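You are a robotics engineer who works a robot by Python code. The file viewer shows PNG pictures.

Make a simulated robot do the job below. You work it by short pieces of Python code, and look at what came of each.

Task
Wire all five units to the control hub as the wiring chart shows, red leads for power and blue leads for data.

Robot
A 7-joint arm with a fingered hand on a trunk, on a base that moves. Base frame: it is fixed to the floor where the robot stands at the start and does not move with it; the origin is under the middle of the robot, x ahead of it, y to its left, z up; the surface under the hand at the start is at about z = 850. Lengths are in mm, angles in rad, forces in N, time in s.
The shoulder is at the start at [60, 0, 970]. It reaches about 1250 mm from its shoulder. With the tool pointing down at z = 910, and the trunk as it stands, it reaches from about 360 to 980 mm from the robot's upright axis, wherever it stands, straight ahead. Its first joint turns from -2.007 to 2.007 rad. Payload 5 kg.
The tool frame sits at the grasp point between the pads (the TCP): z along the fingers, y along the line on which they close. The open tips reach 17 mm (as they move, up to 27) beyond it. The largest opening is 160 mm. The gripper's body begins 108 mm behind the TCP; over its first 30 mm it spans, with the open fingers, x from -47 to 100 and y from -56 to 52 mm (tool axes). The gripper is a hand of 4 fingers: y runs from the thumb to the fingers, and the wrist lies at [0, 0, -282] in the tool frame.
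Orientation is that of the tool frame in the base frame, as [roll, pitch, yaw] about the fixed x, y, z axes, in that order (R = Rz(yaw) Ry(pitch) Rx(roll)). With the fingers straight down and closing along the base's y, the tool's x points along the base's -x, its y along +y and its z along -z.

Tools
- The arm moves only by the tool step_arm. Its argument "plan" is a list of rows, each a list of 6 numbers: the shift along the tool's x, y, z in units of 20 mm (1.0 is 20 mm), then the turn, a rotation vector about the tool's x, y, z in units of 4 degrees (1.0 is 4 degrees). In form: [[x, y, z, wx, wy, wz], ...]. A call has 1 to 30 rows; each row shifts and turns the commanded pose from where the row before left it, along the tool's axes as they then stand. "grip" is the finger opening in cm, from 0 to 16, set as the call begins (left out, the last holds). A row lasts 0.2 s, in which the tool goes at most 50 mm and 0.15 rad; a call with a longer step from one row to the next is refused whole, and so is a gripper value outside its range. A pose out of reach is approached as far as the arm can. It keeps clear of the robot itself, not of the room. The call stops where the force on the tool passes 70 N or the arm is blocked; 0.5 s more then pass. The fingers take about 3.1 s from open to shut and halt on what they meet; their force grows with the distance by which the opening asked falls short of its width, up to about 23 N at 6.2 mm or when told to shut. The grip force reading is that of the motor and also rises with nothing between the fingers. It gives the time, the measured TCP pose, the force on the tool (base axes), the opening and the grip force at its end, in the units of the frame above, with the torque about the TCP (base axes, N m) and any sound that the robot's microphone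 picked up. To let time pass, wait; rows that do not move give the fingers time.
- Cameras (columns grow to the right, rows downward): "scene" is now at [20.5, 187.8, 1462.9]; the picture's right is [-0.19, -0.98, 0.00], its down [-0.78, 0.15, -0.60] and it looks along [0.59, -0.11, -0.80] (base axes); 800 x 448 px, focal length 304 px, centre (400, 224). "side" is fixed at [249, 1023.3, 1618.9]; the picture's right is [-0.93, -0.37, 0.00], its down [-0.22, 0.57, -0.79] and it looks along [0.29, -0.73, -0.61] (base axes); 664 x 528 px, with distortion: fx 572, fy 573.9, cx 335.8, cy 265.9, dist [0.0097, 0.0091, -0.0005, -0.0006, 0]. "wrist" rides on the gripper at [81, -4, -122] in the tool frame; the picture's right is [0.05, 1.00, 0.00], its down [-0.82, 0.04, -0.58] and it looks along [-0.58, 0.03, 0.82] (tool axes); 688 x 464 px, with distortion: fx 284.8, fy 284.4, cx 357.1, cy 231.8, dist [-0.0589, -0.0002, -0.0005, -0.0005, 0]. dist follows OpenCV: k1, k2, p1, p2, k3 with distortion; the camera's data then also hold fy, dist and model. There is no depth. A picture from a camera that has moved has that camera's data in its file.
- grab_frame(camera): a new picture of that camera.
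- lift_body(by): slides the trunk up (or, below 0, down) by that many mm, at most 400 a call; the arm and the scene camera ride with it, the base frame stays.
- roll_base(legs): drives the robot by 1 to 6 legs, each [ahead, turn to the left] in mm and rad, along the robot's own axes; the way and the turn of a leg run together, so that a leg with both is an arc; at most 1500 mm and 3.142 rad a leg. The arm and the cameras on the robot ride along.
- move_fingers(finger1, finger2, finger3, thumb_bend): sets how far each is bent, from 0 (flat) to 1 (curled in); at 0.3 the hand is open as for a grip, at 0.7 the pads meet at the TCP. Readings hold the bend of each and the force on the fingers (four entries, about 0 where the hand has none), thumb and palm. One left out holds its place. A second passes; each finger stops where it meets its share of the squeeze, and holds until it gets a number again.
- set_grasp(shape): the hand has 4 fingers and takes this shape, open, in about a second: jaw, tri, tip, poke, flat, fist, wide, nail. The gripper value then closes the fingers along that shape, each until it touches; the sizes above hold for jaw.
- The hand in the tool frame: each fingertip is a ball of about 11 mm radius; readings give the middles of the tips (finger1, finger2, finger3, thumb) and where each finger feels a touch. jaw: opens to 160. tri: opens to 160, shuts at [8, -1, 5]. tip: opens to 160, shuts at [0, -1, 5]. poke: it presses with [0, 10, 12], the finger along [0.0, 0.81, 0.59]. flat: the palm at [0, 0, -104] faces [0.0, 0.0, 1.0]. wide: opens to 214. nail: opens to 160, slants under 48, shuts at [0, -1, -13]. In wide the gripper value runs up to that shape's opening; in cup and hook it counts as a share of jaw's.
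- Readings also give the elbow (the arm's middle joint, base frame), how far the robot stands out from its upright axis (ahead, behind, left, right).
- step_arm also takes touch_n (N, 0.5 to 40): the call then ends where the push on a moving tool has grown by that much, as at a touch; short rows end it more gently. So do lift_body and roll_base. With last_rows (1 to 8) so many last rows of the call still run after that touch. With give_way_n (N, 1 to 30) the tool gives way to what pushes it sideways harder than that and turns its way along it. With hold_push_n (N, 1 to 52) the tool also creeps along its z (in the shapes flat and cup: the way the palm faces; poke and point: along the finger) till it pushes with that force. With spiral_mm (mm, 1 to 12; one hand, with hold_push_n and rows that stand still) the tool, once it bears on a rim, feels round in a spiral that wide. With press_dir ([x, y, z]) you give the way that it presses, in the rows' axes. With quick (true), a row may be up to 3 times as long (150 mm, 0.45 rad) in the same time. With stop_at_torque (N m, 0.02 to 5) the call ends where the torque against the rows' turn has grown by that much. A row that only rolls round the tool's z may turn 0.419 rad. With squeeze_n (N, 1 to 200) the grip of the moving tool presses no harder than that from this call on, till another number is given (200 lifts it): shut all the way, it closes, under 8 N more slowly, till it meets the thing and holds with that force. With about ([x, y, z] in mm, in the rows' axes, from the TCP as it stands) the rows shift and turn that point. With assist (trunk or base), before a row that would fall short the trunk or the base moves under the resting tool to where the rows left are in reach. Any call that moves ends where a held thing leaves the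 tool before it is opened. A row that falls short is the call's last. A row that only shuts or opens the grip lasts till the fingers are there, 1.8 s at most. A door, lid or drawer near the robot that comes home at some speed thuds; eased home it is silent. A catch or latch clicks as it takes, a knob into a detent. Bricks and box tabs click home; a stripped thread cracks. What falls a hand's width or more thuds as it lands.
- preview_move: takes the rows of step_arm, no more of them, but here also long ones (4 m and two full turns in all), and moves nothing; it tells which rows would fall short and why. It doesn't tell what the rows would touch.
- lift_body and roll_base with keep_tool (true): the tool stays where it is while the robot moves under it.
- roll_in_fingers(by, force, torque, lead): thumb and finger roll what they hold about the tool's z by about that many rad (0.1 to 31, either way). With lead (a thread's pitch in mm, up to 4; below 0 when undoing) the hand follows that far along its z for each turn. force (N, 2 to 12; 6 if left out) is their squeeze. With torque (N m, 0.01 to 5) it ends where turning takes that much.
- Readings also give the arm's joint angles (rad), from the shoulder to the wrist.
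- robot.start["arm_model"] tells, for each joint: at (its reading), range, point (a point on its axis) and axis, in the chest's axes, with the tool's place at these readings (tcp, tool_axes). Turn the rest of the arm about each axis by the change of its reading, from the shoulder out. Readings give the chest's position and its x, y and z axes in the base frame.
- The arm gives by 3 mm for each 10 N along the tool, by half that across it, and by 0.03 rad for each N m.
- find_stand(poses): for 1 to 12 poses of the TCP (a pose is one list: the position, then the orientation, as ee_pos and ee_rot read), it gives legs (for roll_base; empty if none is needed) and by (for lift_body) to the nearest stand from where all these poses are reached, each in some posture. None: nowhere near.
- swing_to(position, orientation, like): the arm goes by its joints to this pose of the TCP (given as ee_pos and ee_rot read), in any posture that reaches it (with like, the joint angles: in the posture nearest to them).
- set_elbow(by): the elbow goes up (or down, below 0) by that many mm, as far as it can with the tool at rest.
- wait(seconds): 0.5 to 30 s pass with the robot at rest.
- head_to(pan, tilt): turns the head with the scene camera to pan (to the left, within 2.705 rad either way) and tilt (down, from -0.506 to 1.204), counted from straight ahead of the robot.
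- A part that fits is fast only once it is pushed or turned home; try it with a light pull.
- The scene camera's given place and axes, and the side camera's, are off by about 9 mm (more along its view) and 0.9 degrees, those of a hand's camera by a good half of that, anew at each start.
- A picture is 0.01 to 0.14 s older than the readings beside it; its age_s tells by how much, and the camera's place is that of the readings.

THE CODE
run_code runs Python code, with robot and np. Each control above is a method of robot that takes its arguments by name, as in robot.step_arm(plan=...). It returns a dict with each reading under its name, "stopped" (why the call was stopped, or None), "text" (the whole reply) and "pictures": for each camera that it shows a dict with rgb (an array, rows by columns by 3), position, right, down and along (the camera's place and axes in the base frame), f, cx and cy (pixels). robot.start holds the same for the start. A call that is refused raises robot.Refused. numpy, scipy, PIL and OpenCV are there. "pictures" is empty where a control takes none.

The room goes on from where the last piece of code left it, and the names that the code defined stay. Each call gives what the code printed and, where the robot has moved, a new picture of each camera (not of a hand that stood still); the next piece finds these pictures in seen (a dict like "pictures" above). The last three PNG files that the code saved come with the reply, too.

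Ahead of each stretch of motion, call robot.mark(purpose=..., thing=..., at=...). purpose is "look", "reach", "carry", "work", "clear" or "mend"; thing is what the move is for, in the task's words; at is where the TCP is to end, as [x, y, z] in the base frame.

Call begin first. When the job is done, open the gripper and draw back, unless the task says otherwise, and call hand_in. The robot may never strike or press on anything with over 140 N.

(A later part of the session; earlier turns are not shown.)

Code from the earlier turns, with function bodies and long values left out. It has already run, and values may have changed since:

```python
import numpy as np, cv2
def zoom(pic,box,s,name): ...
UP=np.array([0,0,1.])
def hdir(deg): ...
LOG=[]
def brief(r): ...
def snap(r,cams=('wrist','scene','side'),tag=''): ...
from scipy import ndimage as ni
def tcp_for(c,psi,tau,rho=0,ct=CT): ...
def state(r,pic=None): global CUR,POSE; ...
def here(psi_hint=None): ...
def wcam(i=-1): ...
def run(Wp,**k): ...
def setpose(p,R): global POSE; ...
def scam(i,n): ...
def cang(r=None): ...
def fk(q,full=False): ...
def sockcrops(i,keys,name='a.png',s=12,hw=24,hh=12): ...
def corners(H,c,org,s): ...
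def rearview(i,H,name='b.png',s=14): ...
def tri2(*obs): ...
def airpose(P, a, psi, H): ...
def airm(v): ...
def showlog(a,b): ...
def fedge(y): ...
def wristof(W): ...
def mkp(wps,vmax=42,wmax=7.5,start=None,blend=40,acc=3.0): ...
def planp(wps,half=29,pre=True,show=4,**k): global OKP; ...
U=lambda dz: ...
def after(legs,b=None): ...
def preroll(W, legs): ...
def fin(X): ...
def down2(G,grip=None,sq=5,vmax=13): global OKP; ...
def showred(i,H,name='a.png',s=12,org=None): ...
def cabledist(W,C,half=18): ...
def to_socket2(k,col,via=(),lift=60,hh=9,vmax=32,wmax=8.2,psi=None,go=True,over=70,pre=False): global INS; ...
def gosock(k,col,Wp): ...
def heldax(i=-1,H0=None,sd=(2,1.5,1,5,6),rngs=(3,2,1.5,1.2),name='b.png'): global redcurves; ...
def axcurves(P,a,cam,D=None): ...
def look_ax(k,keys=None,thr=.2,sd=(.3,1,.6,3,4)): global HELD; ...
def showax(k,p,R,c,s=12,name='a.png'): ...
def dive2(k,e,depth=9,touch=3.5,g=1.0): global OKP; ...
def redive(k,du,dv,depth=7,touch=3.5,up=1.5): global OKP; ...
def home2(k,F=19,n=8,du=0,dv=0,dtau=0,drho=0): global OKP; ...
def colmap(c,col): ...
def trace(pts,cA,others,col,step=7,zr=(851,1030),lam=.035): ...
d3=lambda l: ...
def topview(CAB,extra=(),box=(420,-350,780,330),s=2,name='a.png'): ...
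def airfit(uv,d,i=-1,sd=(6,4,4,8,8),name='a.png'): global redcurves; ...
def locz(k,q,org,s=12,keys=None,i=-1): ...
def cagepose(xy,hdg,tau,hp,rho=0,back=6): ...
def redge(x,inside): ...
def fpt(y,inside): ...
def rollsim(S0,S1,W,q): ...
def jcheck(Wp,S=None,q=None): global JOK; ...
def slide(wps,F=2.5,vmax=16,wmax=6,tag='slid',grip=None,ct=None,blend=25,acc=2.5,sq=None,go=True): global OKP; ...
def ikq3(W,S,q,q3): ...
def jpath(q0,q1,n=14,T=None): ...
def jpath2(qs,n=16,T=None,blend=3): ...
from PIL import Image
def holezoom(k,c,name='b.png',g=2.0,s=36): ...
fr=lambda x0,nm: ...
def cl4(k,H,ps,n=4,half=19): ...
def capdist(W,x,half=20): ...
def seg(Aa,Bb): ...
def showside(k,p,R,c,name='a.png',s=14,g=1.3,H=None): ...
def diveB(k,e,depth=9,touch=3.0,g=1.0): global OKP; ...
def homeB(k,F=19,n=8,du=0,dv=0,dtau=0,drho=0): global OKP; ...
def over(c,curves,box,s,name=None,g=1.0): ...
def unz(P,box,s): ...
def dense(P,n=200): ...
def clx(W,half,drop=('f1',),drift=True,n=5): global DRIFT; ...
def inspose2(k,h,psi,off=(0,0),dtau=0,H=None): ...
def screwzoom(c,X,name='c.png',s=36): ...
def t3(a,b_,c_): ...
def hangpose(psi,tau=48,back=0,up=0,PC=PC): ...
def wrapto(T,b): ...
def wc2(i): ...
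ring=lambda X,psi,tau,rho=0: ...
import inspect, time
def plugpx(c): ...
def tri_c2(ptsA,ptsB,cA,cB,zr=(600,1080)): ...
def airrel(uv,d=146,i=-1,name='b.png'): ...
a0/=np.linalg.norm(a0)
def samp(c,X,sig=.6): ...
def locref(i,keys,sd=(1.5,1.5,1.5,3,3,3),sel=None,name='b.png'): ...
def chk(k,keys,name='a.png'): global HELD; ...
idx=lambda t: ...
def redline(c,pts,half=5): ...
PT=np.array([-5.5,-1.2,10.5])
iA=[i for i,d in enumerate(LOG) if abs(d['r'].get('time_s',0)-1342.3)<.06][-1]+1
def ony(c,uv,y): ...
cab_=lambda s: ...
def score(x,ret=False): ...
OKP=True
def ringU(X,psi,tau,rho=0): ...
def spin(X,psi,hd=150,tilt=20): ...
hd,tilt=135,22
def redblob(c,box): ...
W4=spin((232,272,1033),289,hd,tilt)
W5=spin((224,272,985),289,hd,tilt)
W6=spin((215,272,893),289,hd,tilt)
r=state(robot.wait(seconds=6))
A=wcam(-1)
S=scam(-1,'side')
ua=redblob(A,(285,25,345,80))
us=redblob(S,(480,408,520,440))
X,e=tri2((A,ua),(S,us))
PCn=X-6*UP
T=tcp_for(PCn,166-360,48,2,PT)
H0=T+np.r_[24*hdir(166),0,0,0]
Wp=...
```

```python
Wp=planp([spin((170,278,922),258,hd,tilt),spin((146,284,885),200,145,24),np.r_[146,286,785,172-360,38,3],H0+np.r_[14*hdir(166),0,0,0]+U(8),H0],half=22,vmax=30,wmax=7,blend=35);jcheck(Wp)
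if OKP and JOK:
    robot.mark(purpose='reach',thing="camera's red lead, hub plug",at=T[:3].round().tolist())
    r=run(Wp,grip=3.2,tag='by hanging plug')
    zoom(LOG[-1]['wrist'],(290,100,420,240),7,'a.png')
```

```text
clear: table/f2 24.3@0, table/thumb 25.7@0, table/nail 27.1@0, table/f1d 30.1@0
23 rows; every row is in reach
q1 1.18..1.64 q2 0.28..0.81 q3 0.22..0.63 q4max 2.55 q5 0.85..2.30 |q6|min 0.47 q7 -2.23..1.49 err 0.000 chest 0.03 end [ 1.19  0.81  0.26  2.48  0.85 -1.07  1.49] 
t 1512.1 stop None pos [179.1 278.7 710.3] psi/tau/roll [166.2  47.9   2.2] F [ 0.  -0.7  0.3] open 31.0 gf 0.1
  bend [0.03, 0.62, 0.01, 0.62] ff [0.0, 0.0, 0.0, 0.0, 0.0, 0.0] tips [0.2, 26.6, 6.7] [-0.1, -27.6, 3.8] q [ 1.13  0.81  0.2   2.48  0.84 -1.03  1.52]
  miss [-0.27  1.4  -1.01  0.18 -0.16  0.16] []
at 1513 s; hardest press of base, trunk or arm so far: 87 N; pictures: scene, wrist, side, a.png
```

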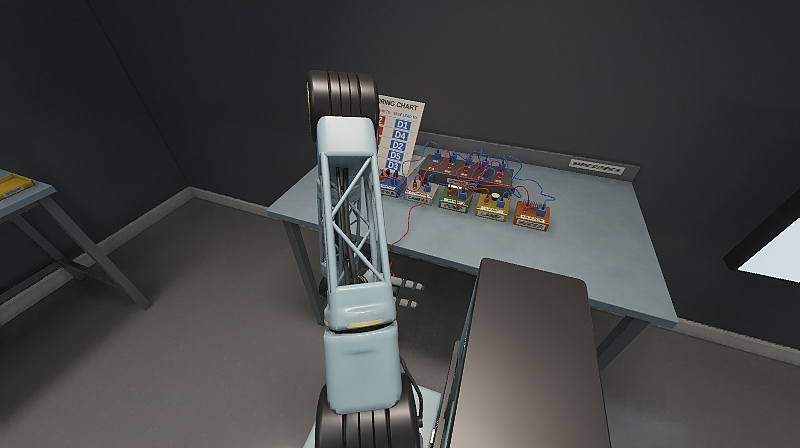

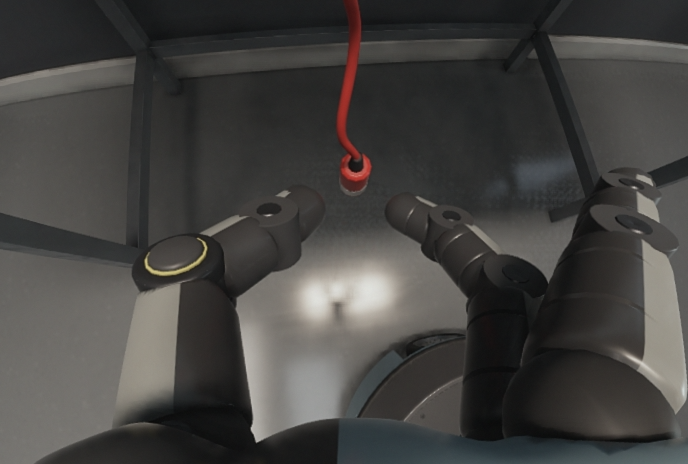

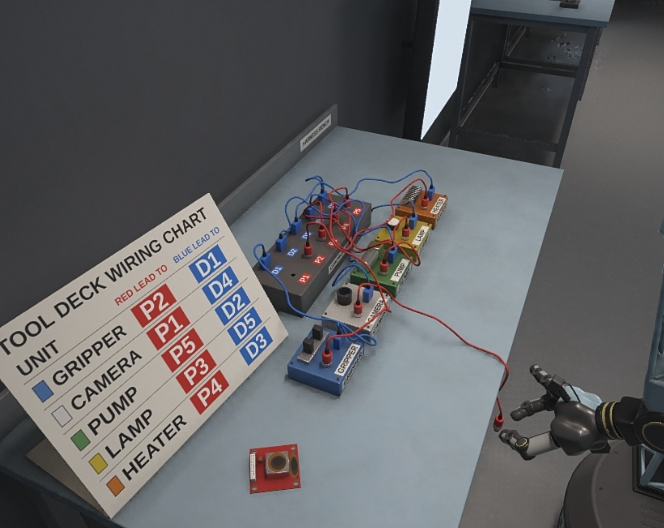

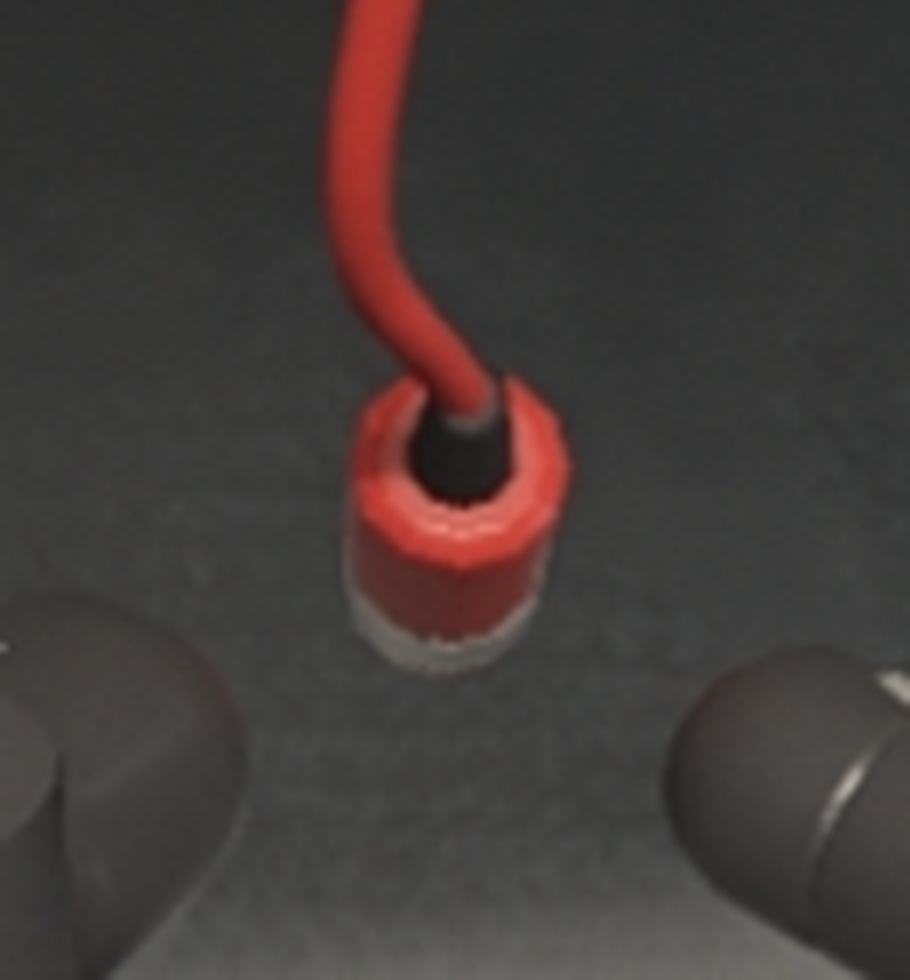

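```python
r=state(robot.wait(seconds=2));snap(r,cams=('wrist',))
uv=unz((462,462),(290,100),7)
Pt,at=airrel(uv,151)
p,R=POSE;Pw=p+R@Pt;o=wcam(-1)['position'];v=(Pw-o)/np.linalg.norm(Pw-o)
Pq=Pw+2.5*v-1.0*hdir(166);print(Pw,Pq)
b=here();PT=np.array([-4.7,-0.6,8.6])
T=wrapto(tcp_for(Pq,166,48,2,PT),b);print(np.round(T-b,1))
s=np.array([0,.15,.45,.75,.93,1,1]);OKP=True
r=run(b+np.outer(s,T-b),grip=2.4)
ims=[np.array(Image.fromarray(LOG[i]['wrist']['rgb']).crop((315,165,405,265)).resize((90*6,100*6),Image.BICUBIC)) for i in (iA,-1)]
Image.fromarray(np.clip(np.hstack(ims)*1.4,0,255).astype(np.uint8)).save('a.png')
```

```text
red fit [-2.29  0.16 -0.4   0.12 -0.3 ] n 79 err 0.24
origin [331 145]
centre [205.8 275.2 704.7] axis [ 0.01  0.   -1.  ] rel. pinch [20.5 -2.3 -2. ]
-1 tool [12.3 -2.2 22.5] [-0.74 -0.04  0.67] tips mid along -2.7 normal 21.0 side 1.7
[205.8  275.17 704.73] [207.71 274.58 702.44]
[23.4 -4.1  0.9 -0.2  0.2 -0.2]
t 1519.8 stop None pos [204.8 273.  711.7] psi/tau/roll [165.5  48.2   2. ] F [-0.1  0.3  0. ] open 23.0 gf 0.0
  bend [0.02, 0.64, 0.01, 0.64] ff [0.0, 0.1, 0.0, 0.0, 0.0, 0.0] tips [0.0, 22.8, 5.3] [-0.2, -24.6, 4.5] q [ 1.15  0.81  0.18  2.44  0.83 -1.    1.51]
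  miss [ 0.33 -0.53 -1.03 -0.29  0.28 -0.01] []
at 1520 s; hardest press of base, trunk or arm so far: 87 N; pictures: scene, wrist, side, b.png, a.png
```

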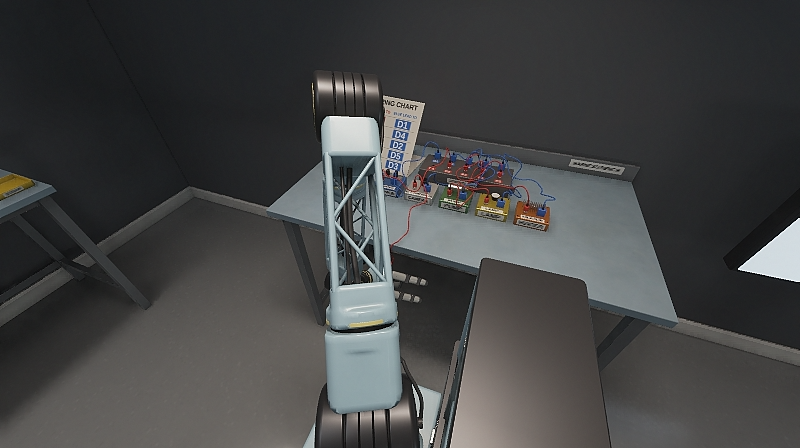

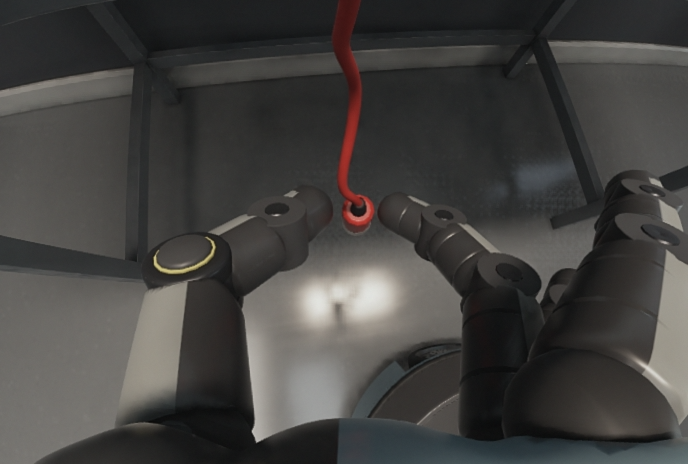

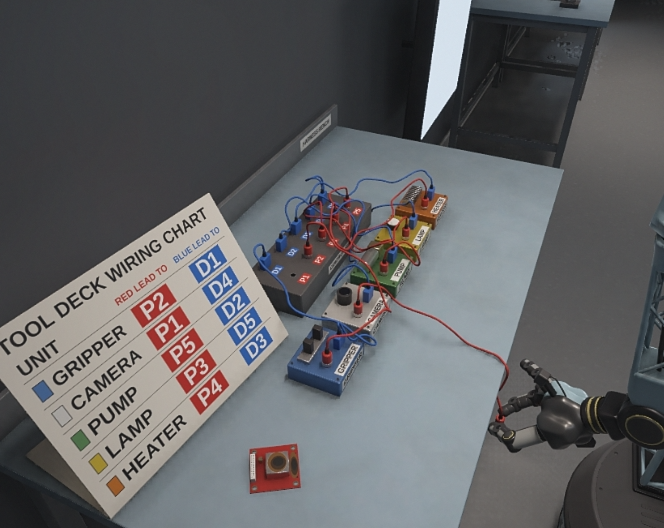

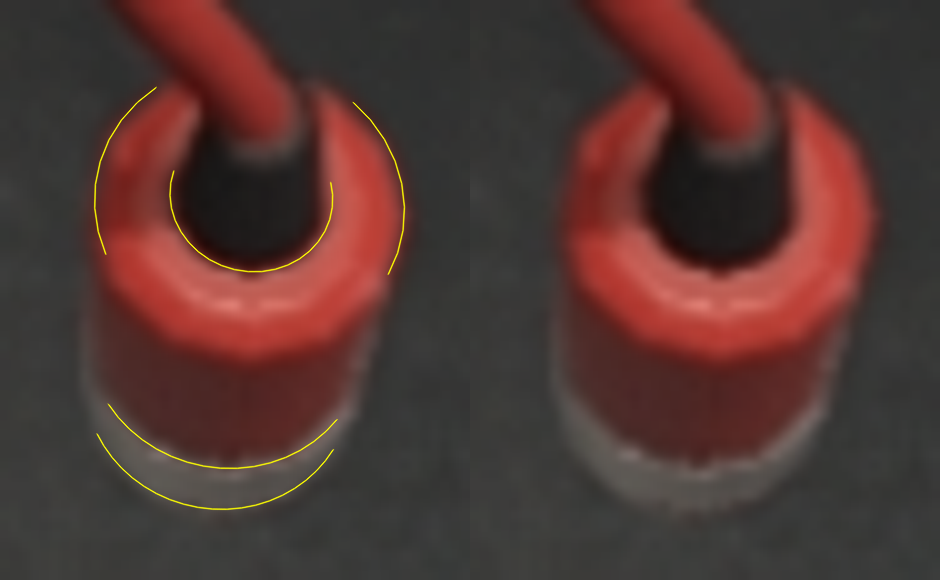

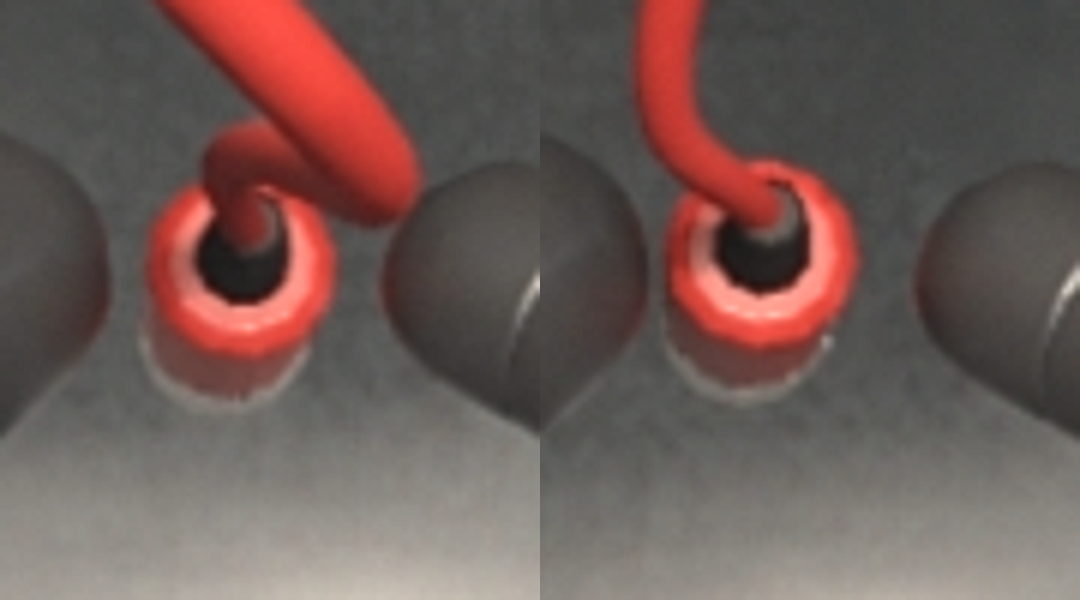

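```python
r=state(robot.wait(seconds=8))
def bootpx(c):
    g=c['rgb'][190:230,335:380].astype(float);m=(g.max(2)<48)&(ni.maximum_filter((g[...,0]-g[...,1]>60).astype(float),13)>0);l,n=ni.label(m);k=np.argmax(np.bincount(l.ravel())[1:])+1;ys,xs=np.nonzero(l==k);return np.round([xs.mean()+335,ys.mean()+190,len(xs)],1)
for j in range(5):
    print(bootpx(robot.grab_frame(camera='wrist')['pictures']['wrist']));time.sleep(.12)
snap(r,cams=('wrist',))
ims=[np.array(Image.fromarray(LOG[i]['wrist']['rgb']).crop((315,165,405,265)).resize((90*6,100*6),Image.BICUBIC)) for i in (iA,-1)]
Image.fromarray(np.clip(np.hstack(ims)*1.4,0,255).astype(np.uint8)).save('a.png')
```

```text
[354.7 208.7 114. ]
[354.4 208.8 109. ]
[354.3 208.8 111. ]
[354.3 208.8 108. ]
[354.6 208.7 114. ]
at 1532 s; hardest press of base, trunk or arm so far: 87 N; pictures: scene, wrist, side, a.png
```

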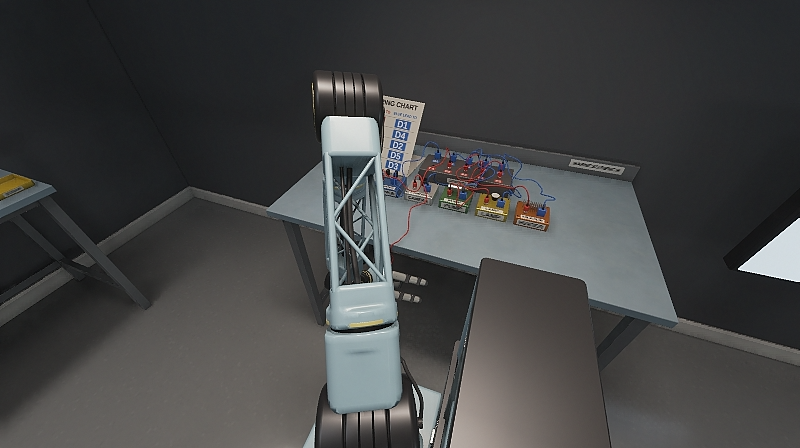

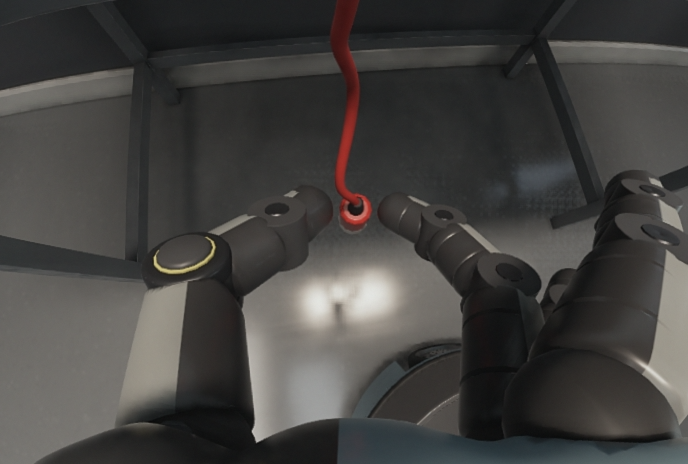

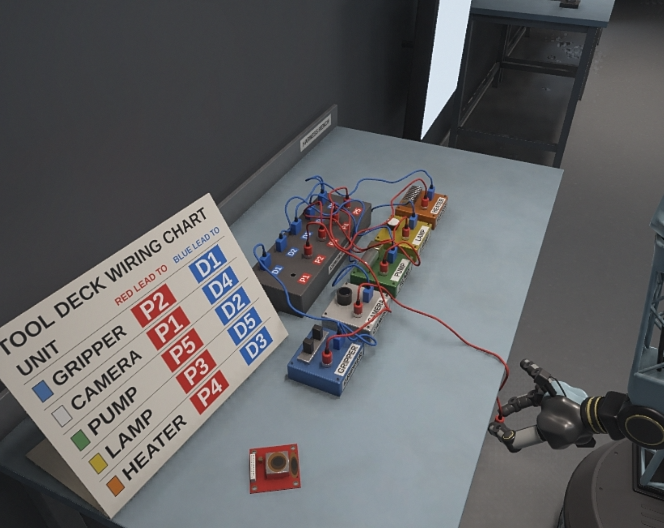

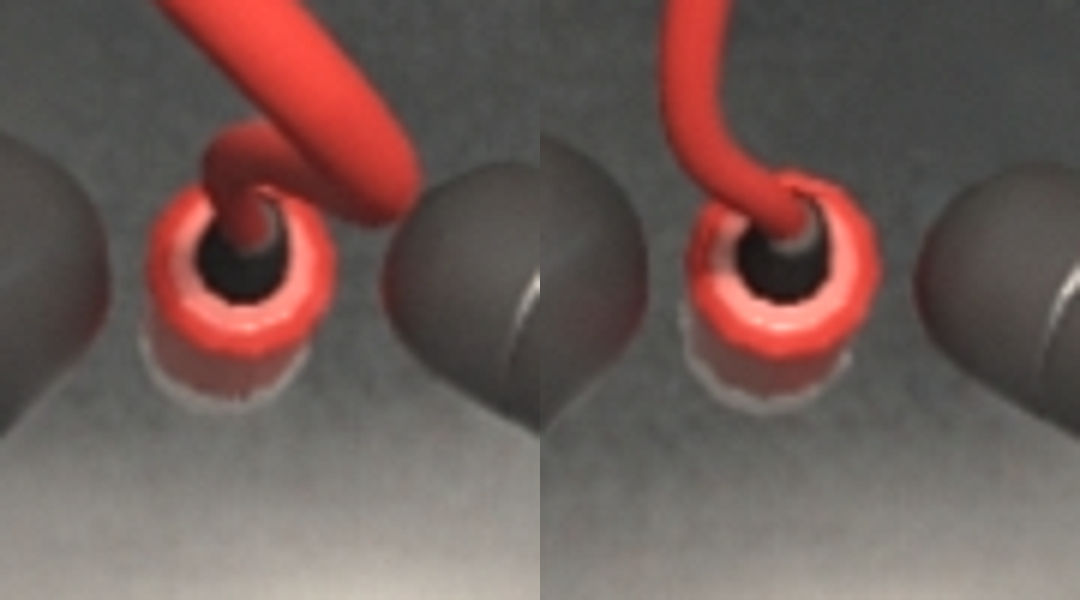

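```python
r=state(robot.step_arm(plan=[[0]*6]*2,grip=0,squeeze_n=6));brief(r);cang(r);print(r.get('touch'));snap(r,cams=('wrist',))
ims=[np.array(Image.fromarray(LOG[i]['wrist']['rgb']).crop((315,165,405,265)).resize((90*6,100*6),Image.BICUBIC)) for i in (iA+1,-1)]
Image.fromarray(np.clip(np.hstack(ims)*1.4,0,255).astype(np.uint8)).save('a.png')
```

```text
t 1536.5 stop None pos [204.8 273.  711.7] psi/tau/roll [165.5  48.2   2. ] F [ 0.09 -0.12 -0.12] open 13.3 gf 6.0
  bend [0.16, 0.67, 0.16, 0.66] ff [0.1, 4.7, 0.0, 0.1, 4.7, 0.0] tips [0.3, 16.7, 6.6] [-0.3, -20.2, 4.3] q [ 1.15  0.81  0.18  2.44  0.83 -1.    1.51]
contact [([-1.3, -8.8, -2.3], 16.7), ([1.4, 11.5, 2.2], 12.8)] ff [0.1, 4.7, 0.0, 0.1, 4.7, 0.0] F [0.7, 0.9, 0.0] z 711.7 gap 36.9
[None, [-1.0, 7.9, 4.3], None, [1.1, -8.7, 6.5]]
at 1536 s; hardest press of base, trunk or arm so far: 87 N; pictures: scene, wrist, side, a.png
```

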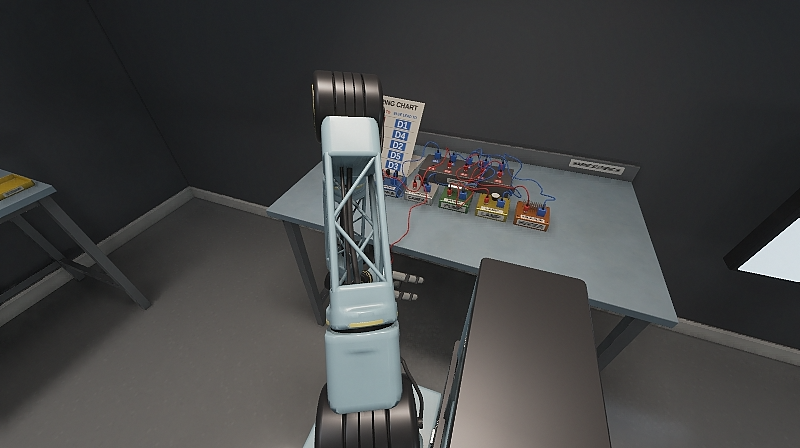

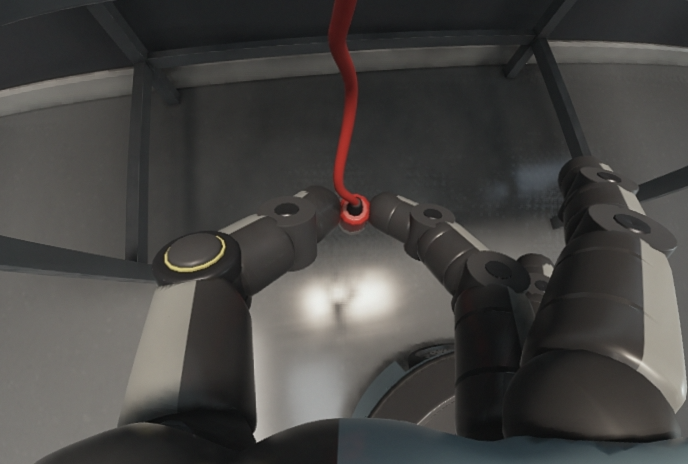

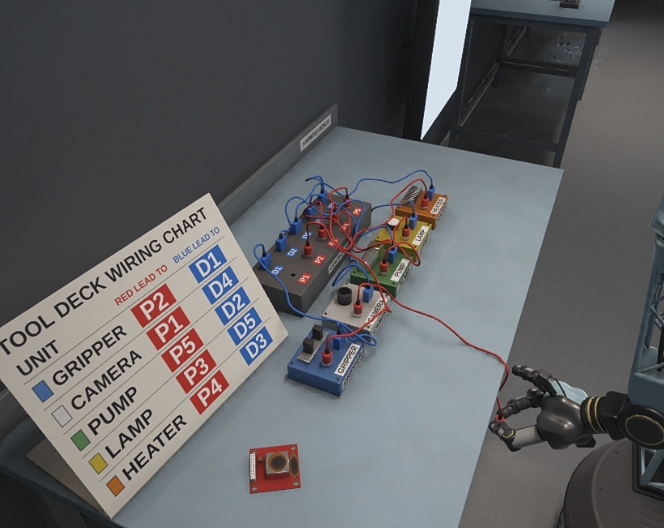

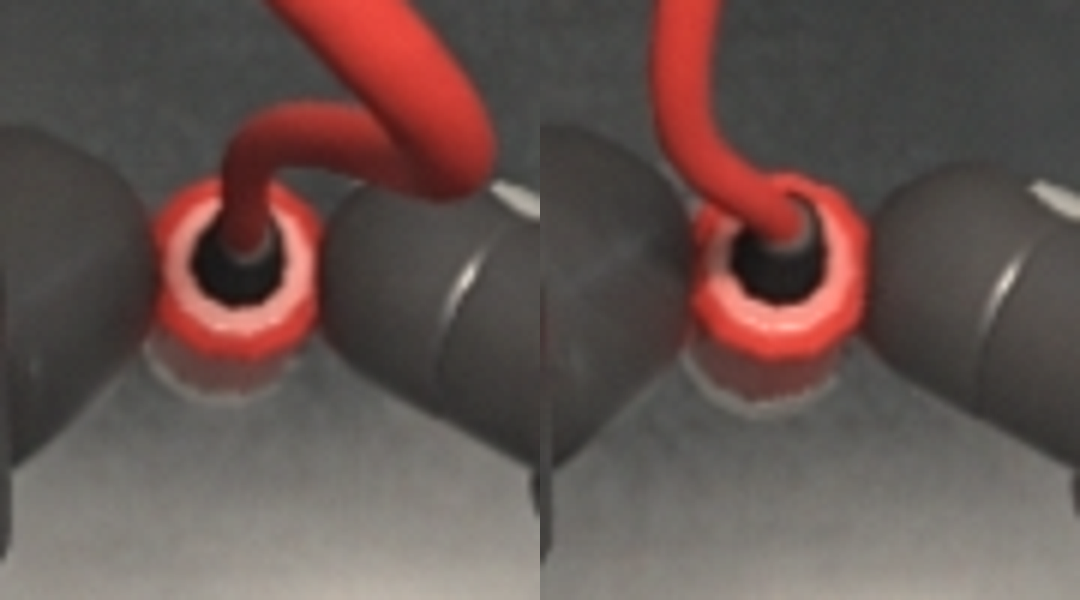

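```python
def cn(r=None):
    r=r or CUR;n=np.array([.67,0,.74]);a=np.array([-.74,0,.67]);D=[np.array(r['touch'][k])-r['fingertips'][k] for k in(1,3)]
    print('normal',[round(d@n,1) for d in D],'along',[round(d@a,1) for d in D],'touch',r['touch'][1],r['touch'][3],'ff',r['finger forces'])
b=here();OKP=True
r=run(np.array([b+U(z_) for z_ in(0,1,2,3,5)]),pics=False,grip=0,squeeze_n=11,quiet=True);cn(r)
r=state(robot.move_fingers(finger1=0,finger3=0));brief(r);cn(r);snap(r,cams=('wrist',),tag='firm')
ims=[np.array(Image.fromarray(LOG[i]['wrist']['rgb']).crop((315,165,405,265)).resize((90*6,100*6),Image.BICUBIC)) for i in (-2,-1)]
Image.fromarray(np.clip(np.hstack(ims)*1.4,0,255).astype(np.uint8)).save('a.png')
wv=np.array([0,-1.,0]);wv-=(wv@a0)*a0;wv/=np.linalg.norm(wv)
HELD=heldax(-1,(np.array([-5.0,-1.5,9.2]),np.array([a0,wv,np.cross(a0,wv)]).T),sd=(2,1,1,3,3),rngs=(1.5,1.2,1.0))
```

```text
normal [np.float64(-2.5), np.float64(0.7)] along [np.float64(0.2), np.float64(0.2)] touch [-1.5, 8.3, 4.9] [0.6, -9.0, 4.7] ff [0.0, 9.7, 0.0, 0.0, 9.7, 0.0]
t 1538.7 stop None pos [202.8 273.3 715.2] psi/tau/roll [165.5  48.2   2. ] F [-0.19 -0.08  0.03] open 119.8 gf 9.9
  bend [0.13, 0.68, 0.13, 0.66] ff [0.0, 9.7, 0.0, 0.1, 9.7, 0.1] tips [0.3, 16.7, 6.6] [0.3, -19.4, 4.0] q [ 1.15  0.79  0.18  2.45  0.83 -1.    1.5 ]
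normal [np.float64(-1.4), np.float64(1.5)] along [np.float64(-0.5), np.float64(-0.3)] touch [-0.3, 8.0, 5.2] [1.5, -8.4, 4.9] ff [0.0, 9.7, 0.0, 0.1, 9.7, 0.1]
red fit [ 0.1  -0.15 -0.29 -0.98 -2.28] n 58 err 0.19
held [-5.16 -1.26  9.27] tilt 44.8 yaw -1.6 tips [array([ -6.2, -17.8,   2. ]), array([-7.1, 18.3,  0.1])]
origin [331 188]
at 1539 s; hardest press of base, trunk or arm so far: 87 N; pictures: scene, wrist, side, a.png, b.png
```

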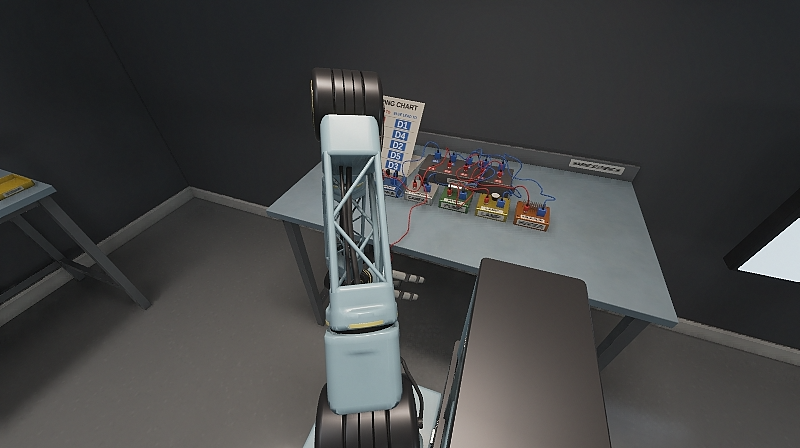

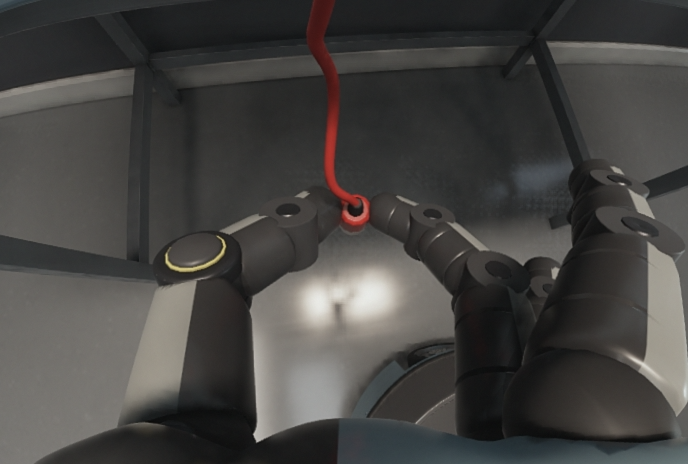

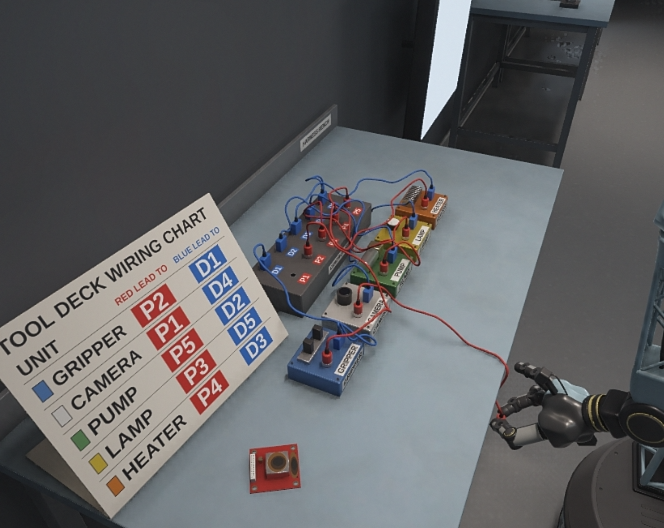

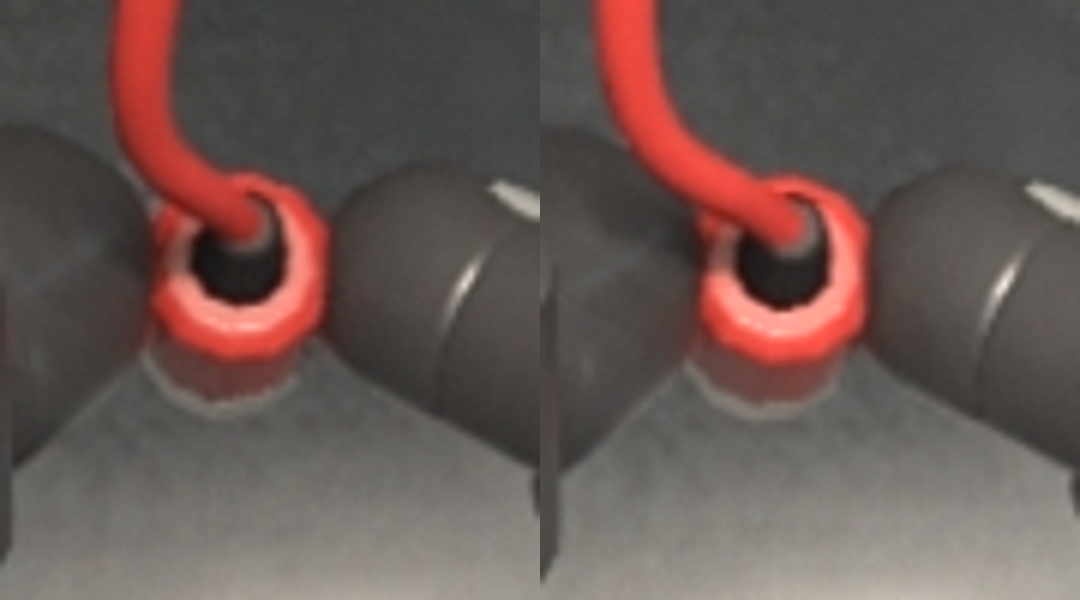

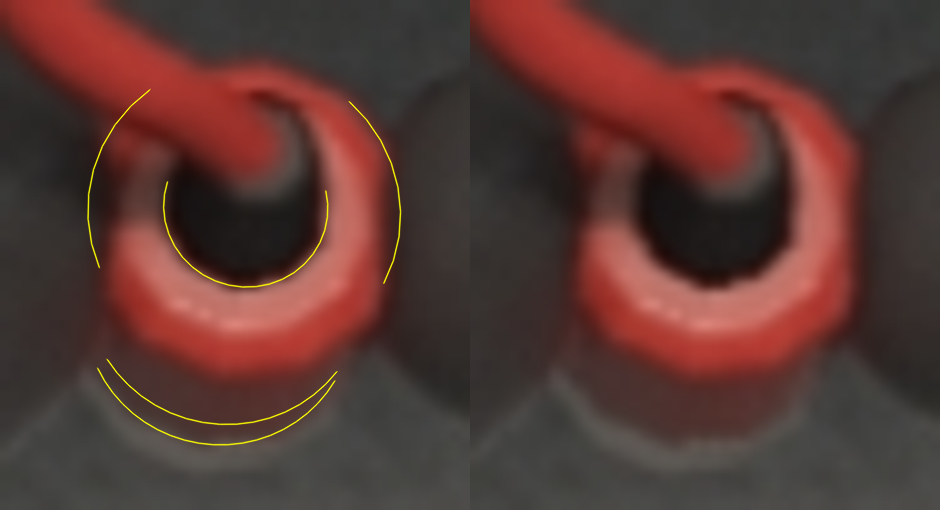

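```python
a1=np.array([-.755,-.035,.655]);a1/=np.linalg.norm(a1);wv=np.array([0,-1.,0]);wv-=(wv@a1)*a1;wv/=np.linalg.norm(wv)
HELD=heldax(-1,(np.array([-5.6,-1.3,8.6]),np.array([a1,wv,np.cross(a1,wv)]).T),sd=(1,1,1,2,2),rngs=(1.0,1.0,.8))
print(CUR['fingertips'])
b=here();T=wrapto(inspose2('P1',20,-25),b)
W1=np.r_[400,280,1060,T[3]+5,T[4:]]
Wp=planp([np.r_[170,278,795,b[3:]],np.r_[170,278,935,b[3]-2,b[4:]],np.r_[260,280,1025,b[3]-4,b[4:]],W1],half=17,vmax=24,wmax=5,blend=60,acc=4);jcheck(Wp)
if OKP and JOK:
    robot.mark(purpose='carry',thing="camera's red lead to socket P1",at=T[:3].round().tolist())
    r=run(Wp,tag='R1a up b');cn(r)
    zoom(LOG[-1]['side'],(270,170,560,430),3,'a.png')
    ims=[np.array(Image.fromarray(LOG[i]['wrist']['rgb']).crop((315,165,405,265)).resize((90*6,100*6),Image.BICUBIC)) for i in (-2,-1)]
    Image.fromarray(np.clip(np.hstack(ims)*1.4,0,255).astype(np.uint8)).save('c.png')
```

```text
red fit [ 0.11  0.11 -0.23  0.3  -0.15] n 69 err 0.12
held [-5.82 -1.45  8.51] tilt 41.1 yaw -2.3 tips [array([ -6.6, -17.9,   2.6]), array([-6.8, 18.2,  0.6])]
origin [331 188]
[[30.2, 112.3, -4.8], [0.3, 16.7, 6.6], [-30.2, 111.6, -5.4], [0.3, -19.4, 4.0]]
clear: table/nail 32.2@7, table/cam 33.0@0, table/thumb 36.1@7, table/f1d 36.5@5
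24 rows; every row is in reach
q1 1.10..1.23 q2 0.15..0.80 q3 0.13..0.21 q4max 2.55 q5 0.83..1.85 |q6|min 0.64 q7 0.19..1.50 err 0.000 chest -0.06 end [ 1.23  0.31  0.13  1.95  1.85 -0.65  0.19] 
t 1544.0 stop None pos [ 399.3  279.1 1059.6] psi/tau/roll [160.5  48.7   2.2] F [-0.5  0.6  0.3] open 122.1 gf 9.8
  bend [0.1, 0.68, 0.1, 0.66] ff [0.1, 9.7, 0.1, 0.0, 9.6, 0.0] tips [0.3, 16.7, 6.6] [0.3, -19.4, 4.0] q [ 1.23  0.31  0.12  1.96  1.85 -0.63  0.19]
  miss [-0.37  0.41 -0.81  0.36 -0.18 -0.16] []
normal [np.float64(-2.4), np.float64(1.5)] along [np.float64(-0.6), np.float64(0.7)] touch [-0.9, 8.3, 4.4] [0.8, -9.0, 5.6] ff [0.1, 9.7, 0.1, 0.0, 9.6, 0.0]
at 1544 s; hardest press of base, trunk or arm so far: 87 N; pictures: scene, wrist, side, b.png, a.png, c.png
```

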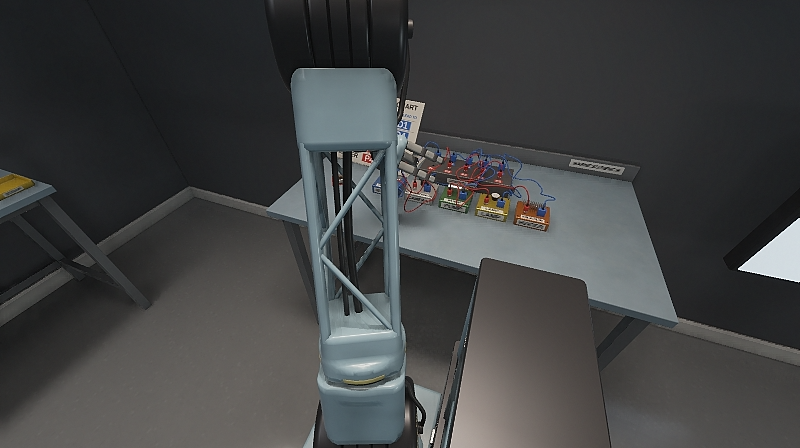

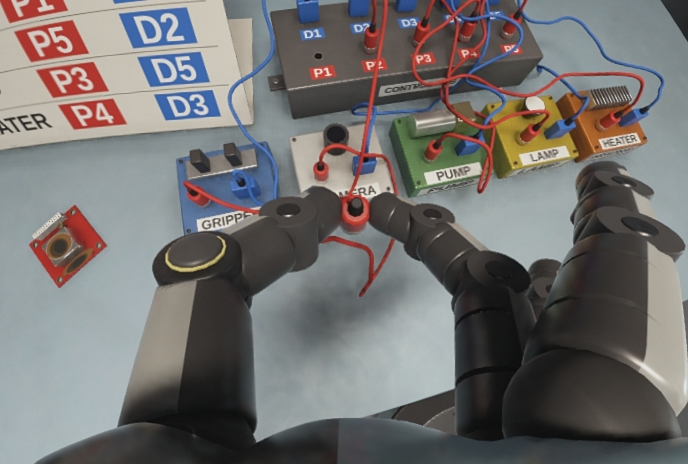

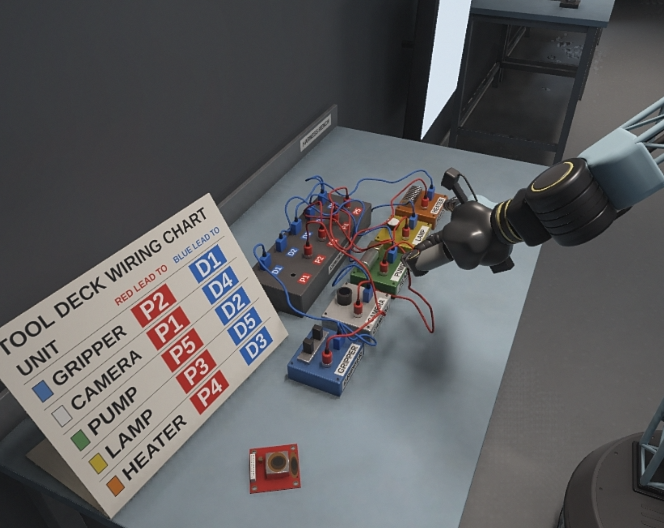

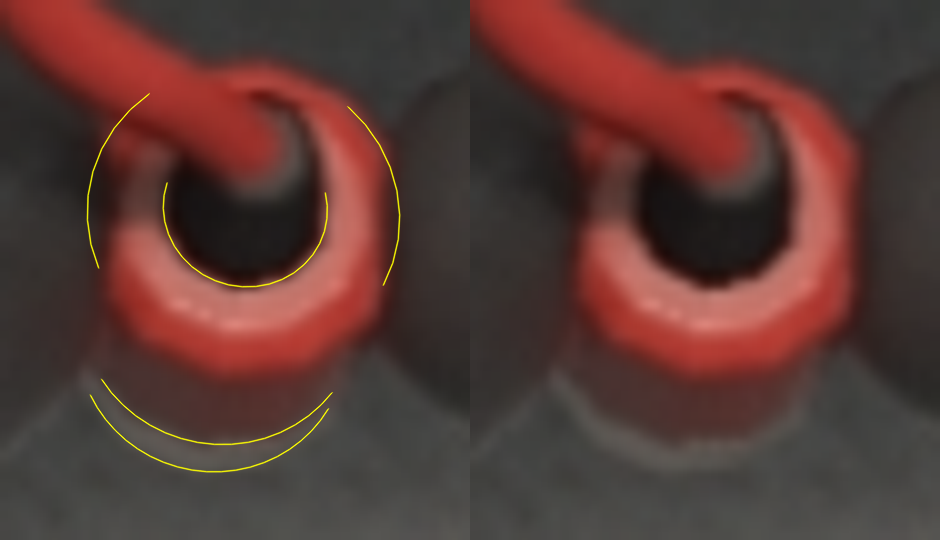

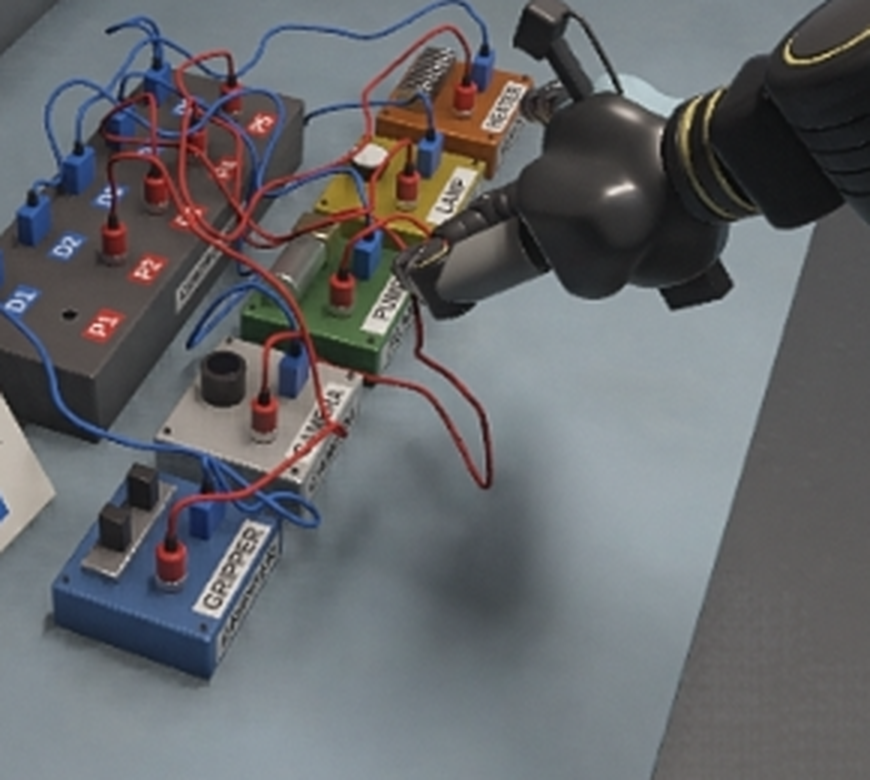

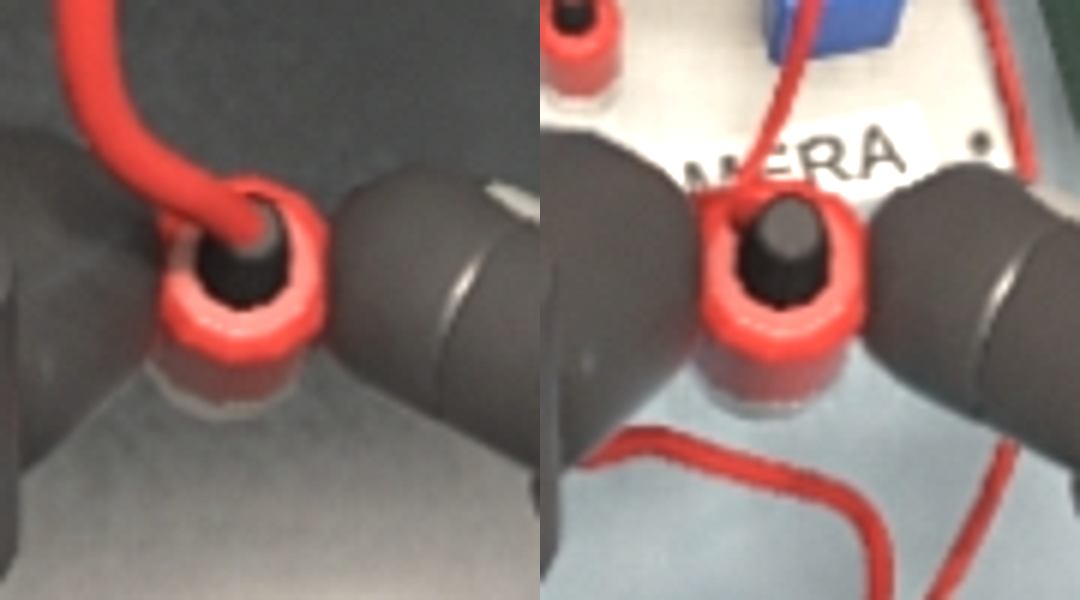

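```python
snap(CUR);zoom(LOG[-1]['wrist'],(200,90,480,330),3,'c.png')
b=here()
W2=T+np.array([-3,1,50,0,0,0])
Wp=planp([np.r_[530,262,1072,T[3]+2,T[4:]],T+np.array([-20,6,85,0,0,0]),W2],half=17,vmax=20,wmax=5,blend=50,acc=4);jcheck(Wp)
if OKP and JOK:
    r=run(Wp,tag='above P1 b');cn(r)
    snap(r);zoom(LOG[-1]['side'],(220,160,460,400),4,'a.png')
```

```text
clear: chart/thumb 44.1@17, plug P2/f3d 64.6@17, plug P2/f2 72.8@17, plug D1/nail 73.2@17
17 rows; every row is in reach
q1 1.23..1.36 q2 0.31..0.76 q3 0.12..0.14 q4max 1.95 q5 1.85..2.05 |q6|min 0.63 q7 -0.16..0.19 err 0.000 chest -0.10 end [ 1.36  0.76  0.13  1.29  2.03 -0.7  -0.14] 
t 1547.8 stop None pos [ 643.5  236.8 1017.2] psi/tau/roll [154.8  49.    2.4] F [0.6 0.2 0.5] open 122.1 gf 9.8
  bend [0.1, 0.68, 0.1, 0.66] ff [0.1, 9.6, 0.1, 0.1, 9.5, 0.1] tips [0.3, 16.7, 6.6] [0.3, -19.4, 4.0] q [ 1.37  0.76  0.14  1.28  2.03 -0.71 -0.14]
  miss [ 2.39 -1.12  1.27 -0.26  0.13  0.06] []
normal [np.float64(-1.8), np.float64(1.2)] along [np.float64(-0.5), np.float64(1.1)] touch [-0.5, 7.9, 4.9] [0.3, -9.5, 5.6] ff [0.1, 9.6, 0.1, 0.1, 9.5, 0.1]
at 1548 s; hardest press of base, trunk or arm so far: 87 N; pictures: scene, wrist, side, c.png, a.png
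```

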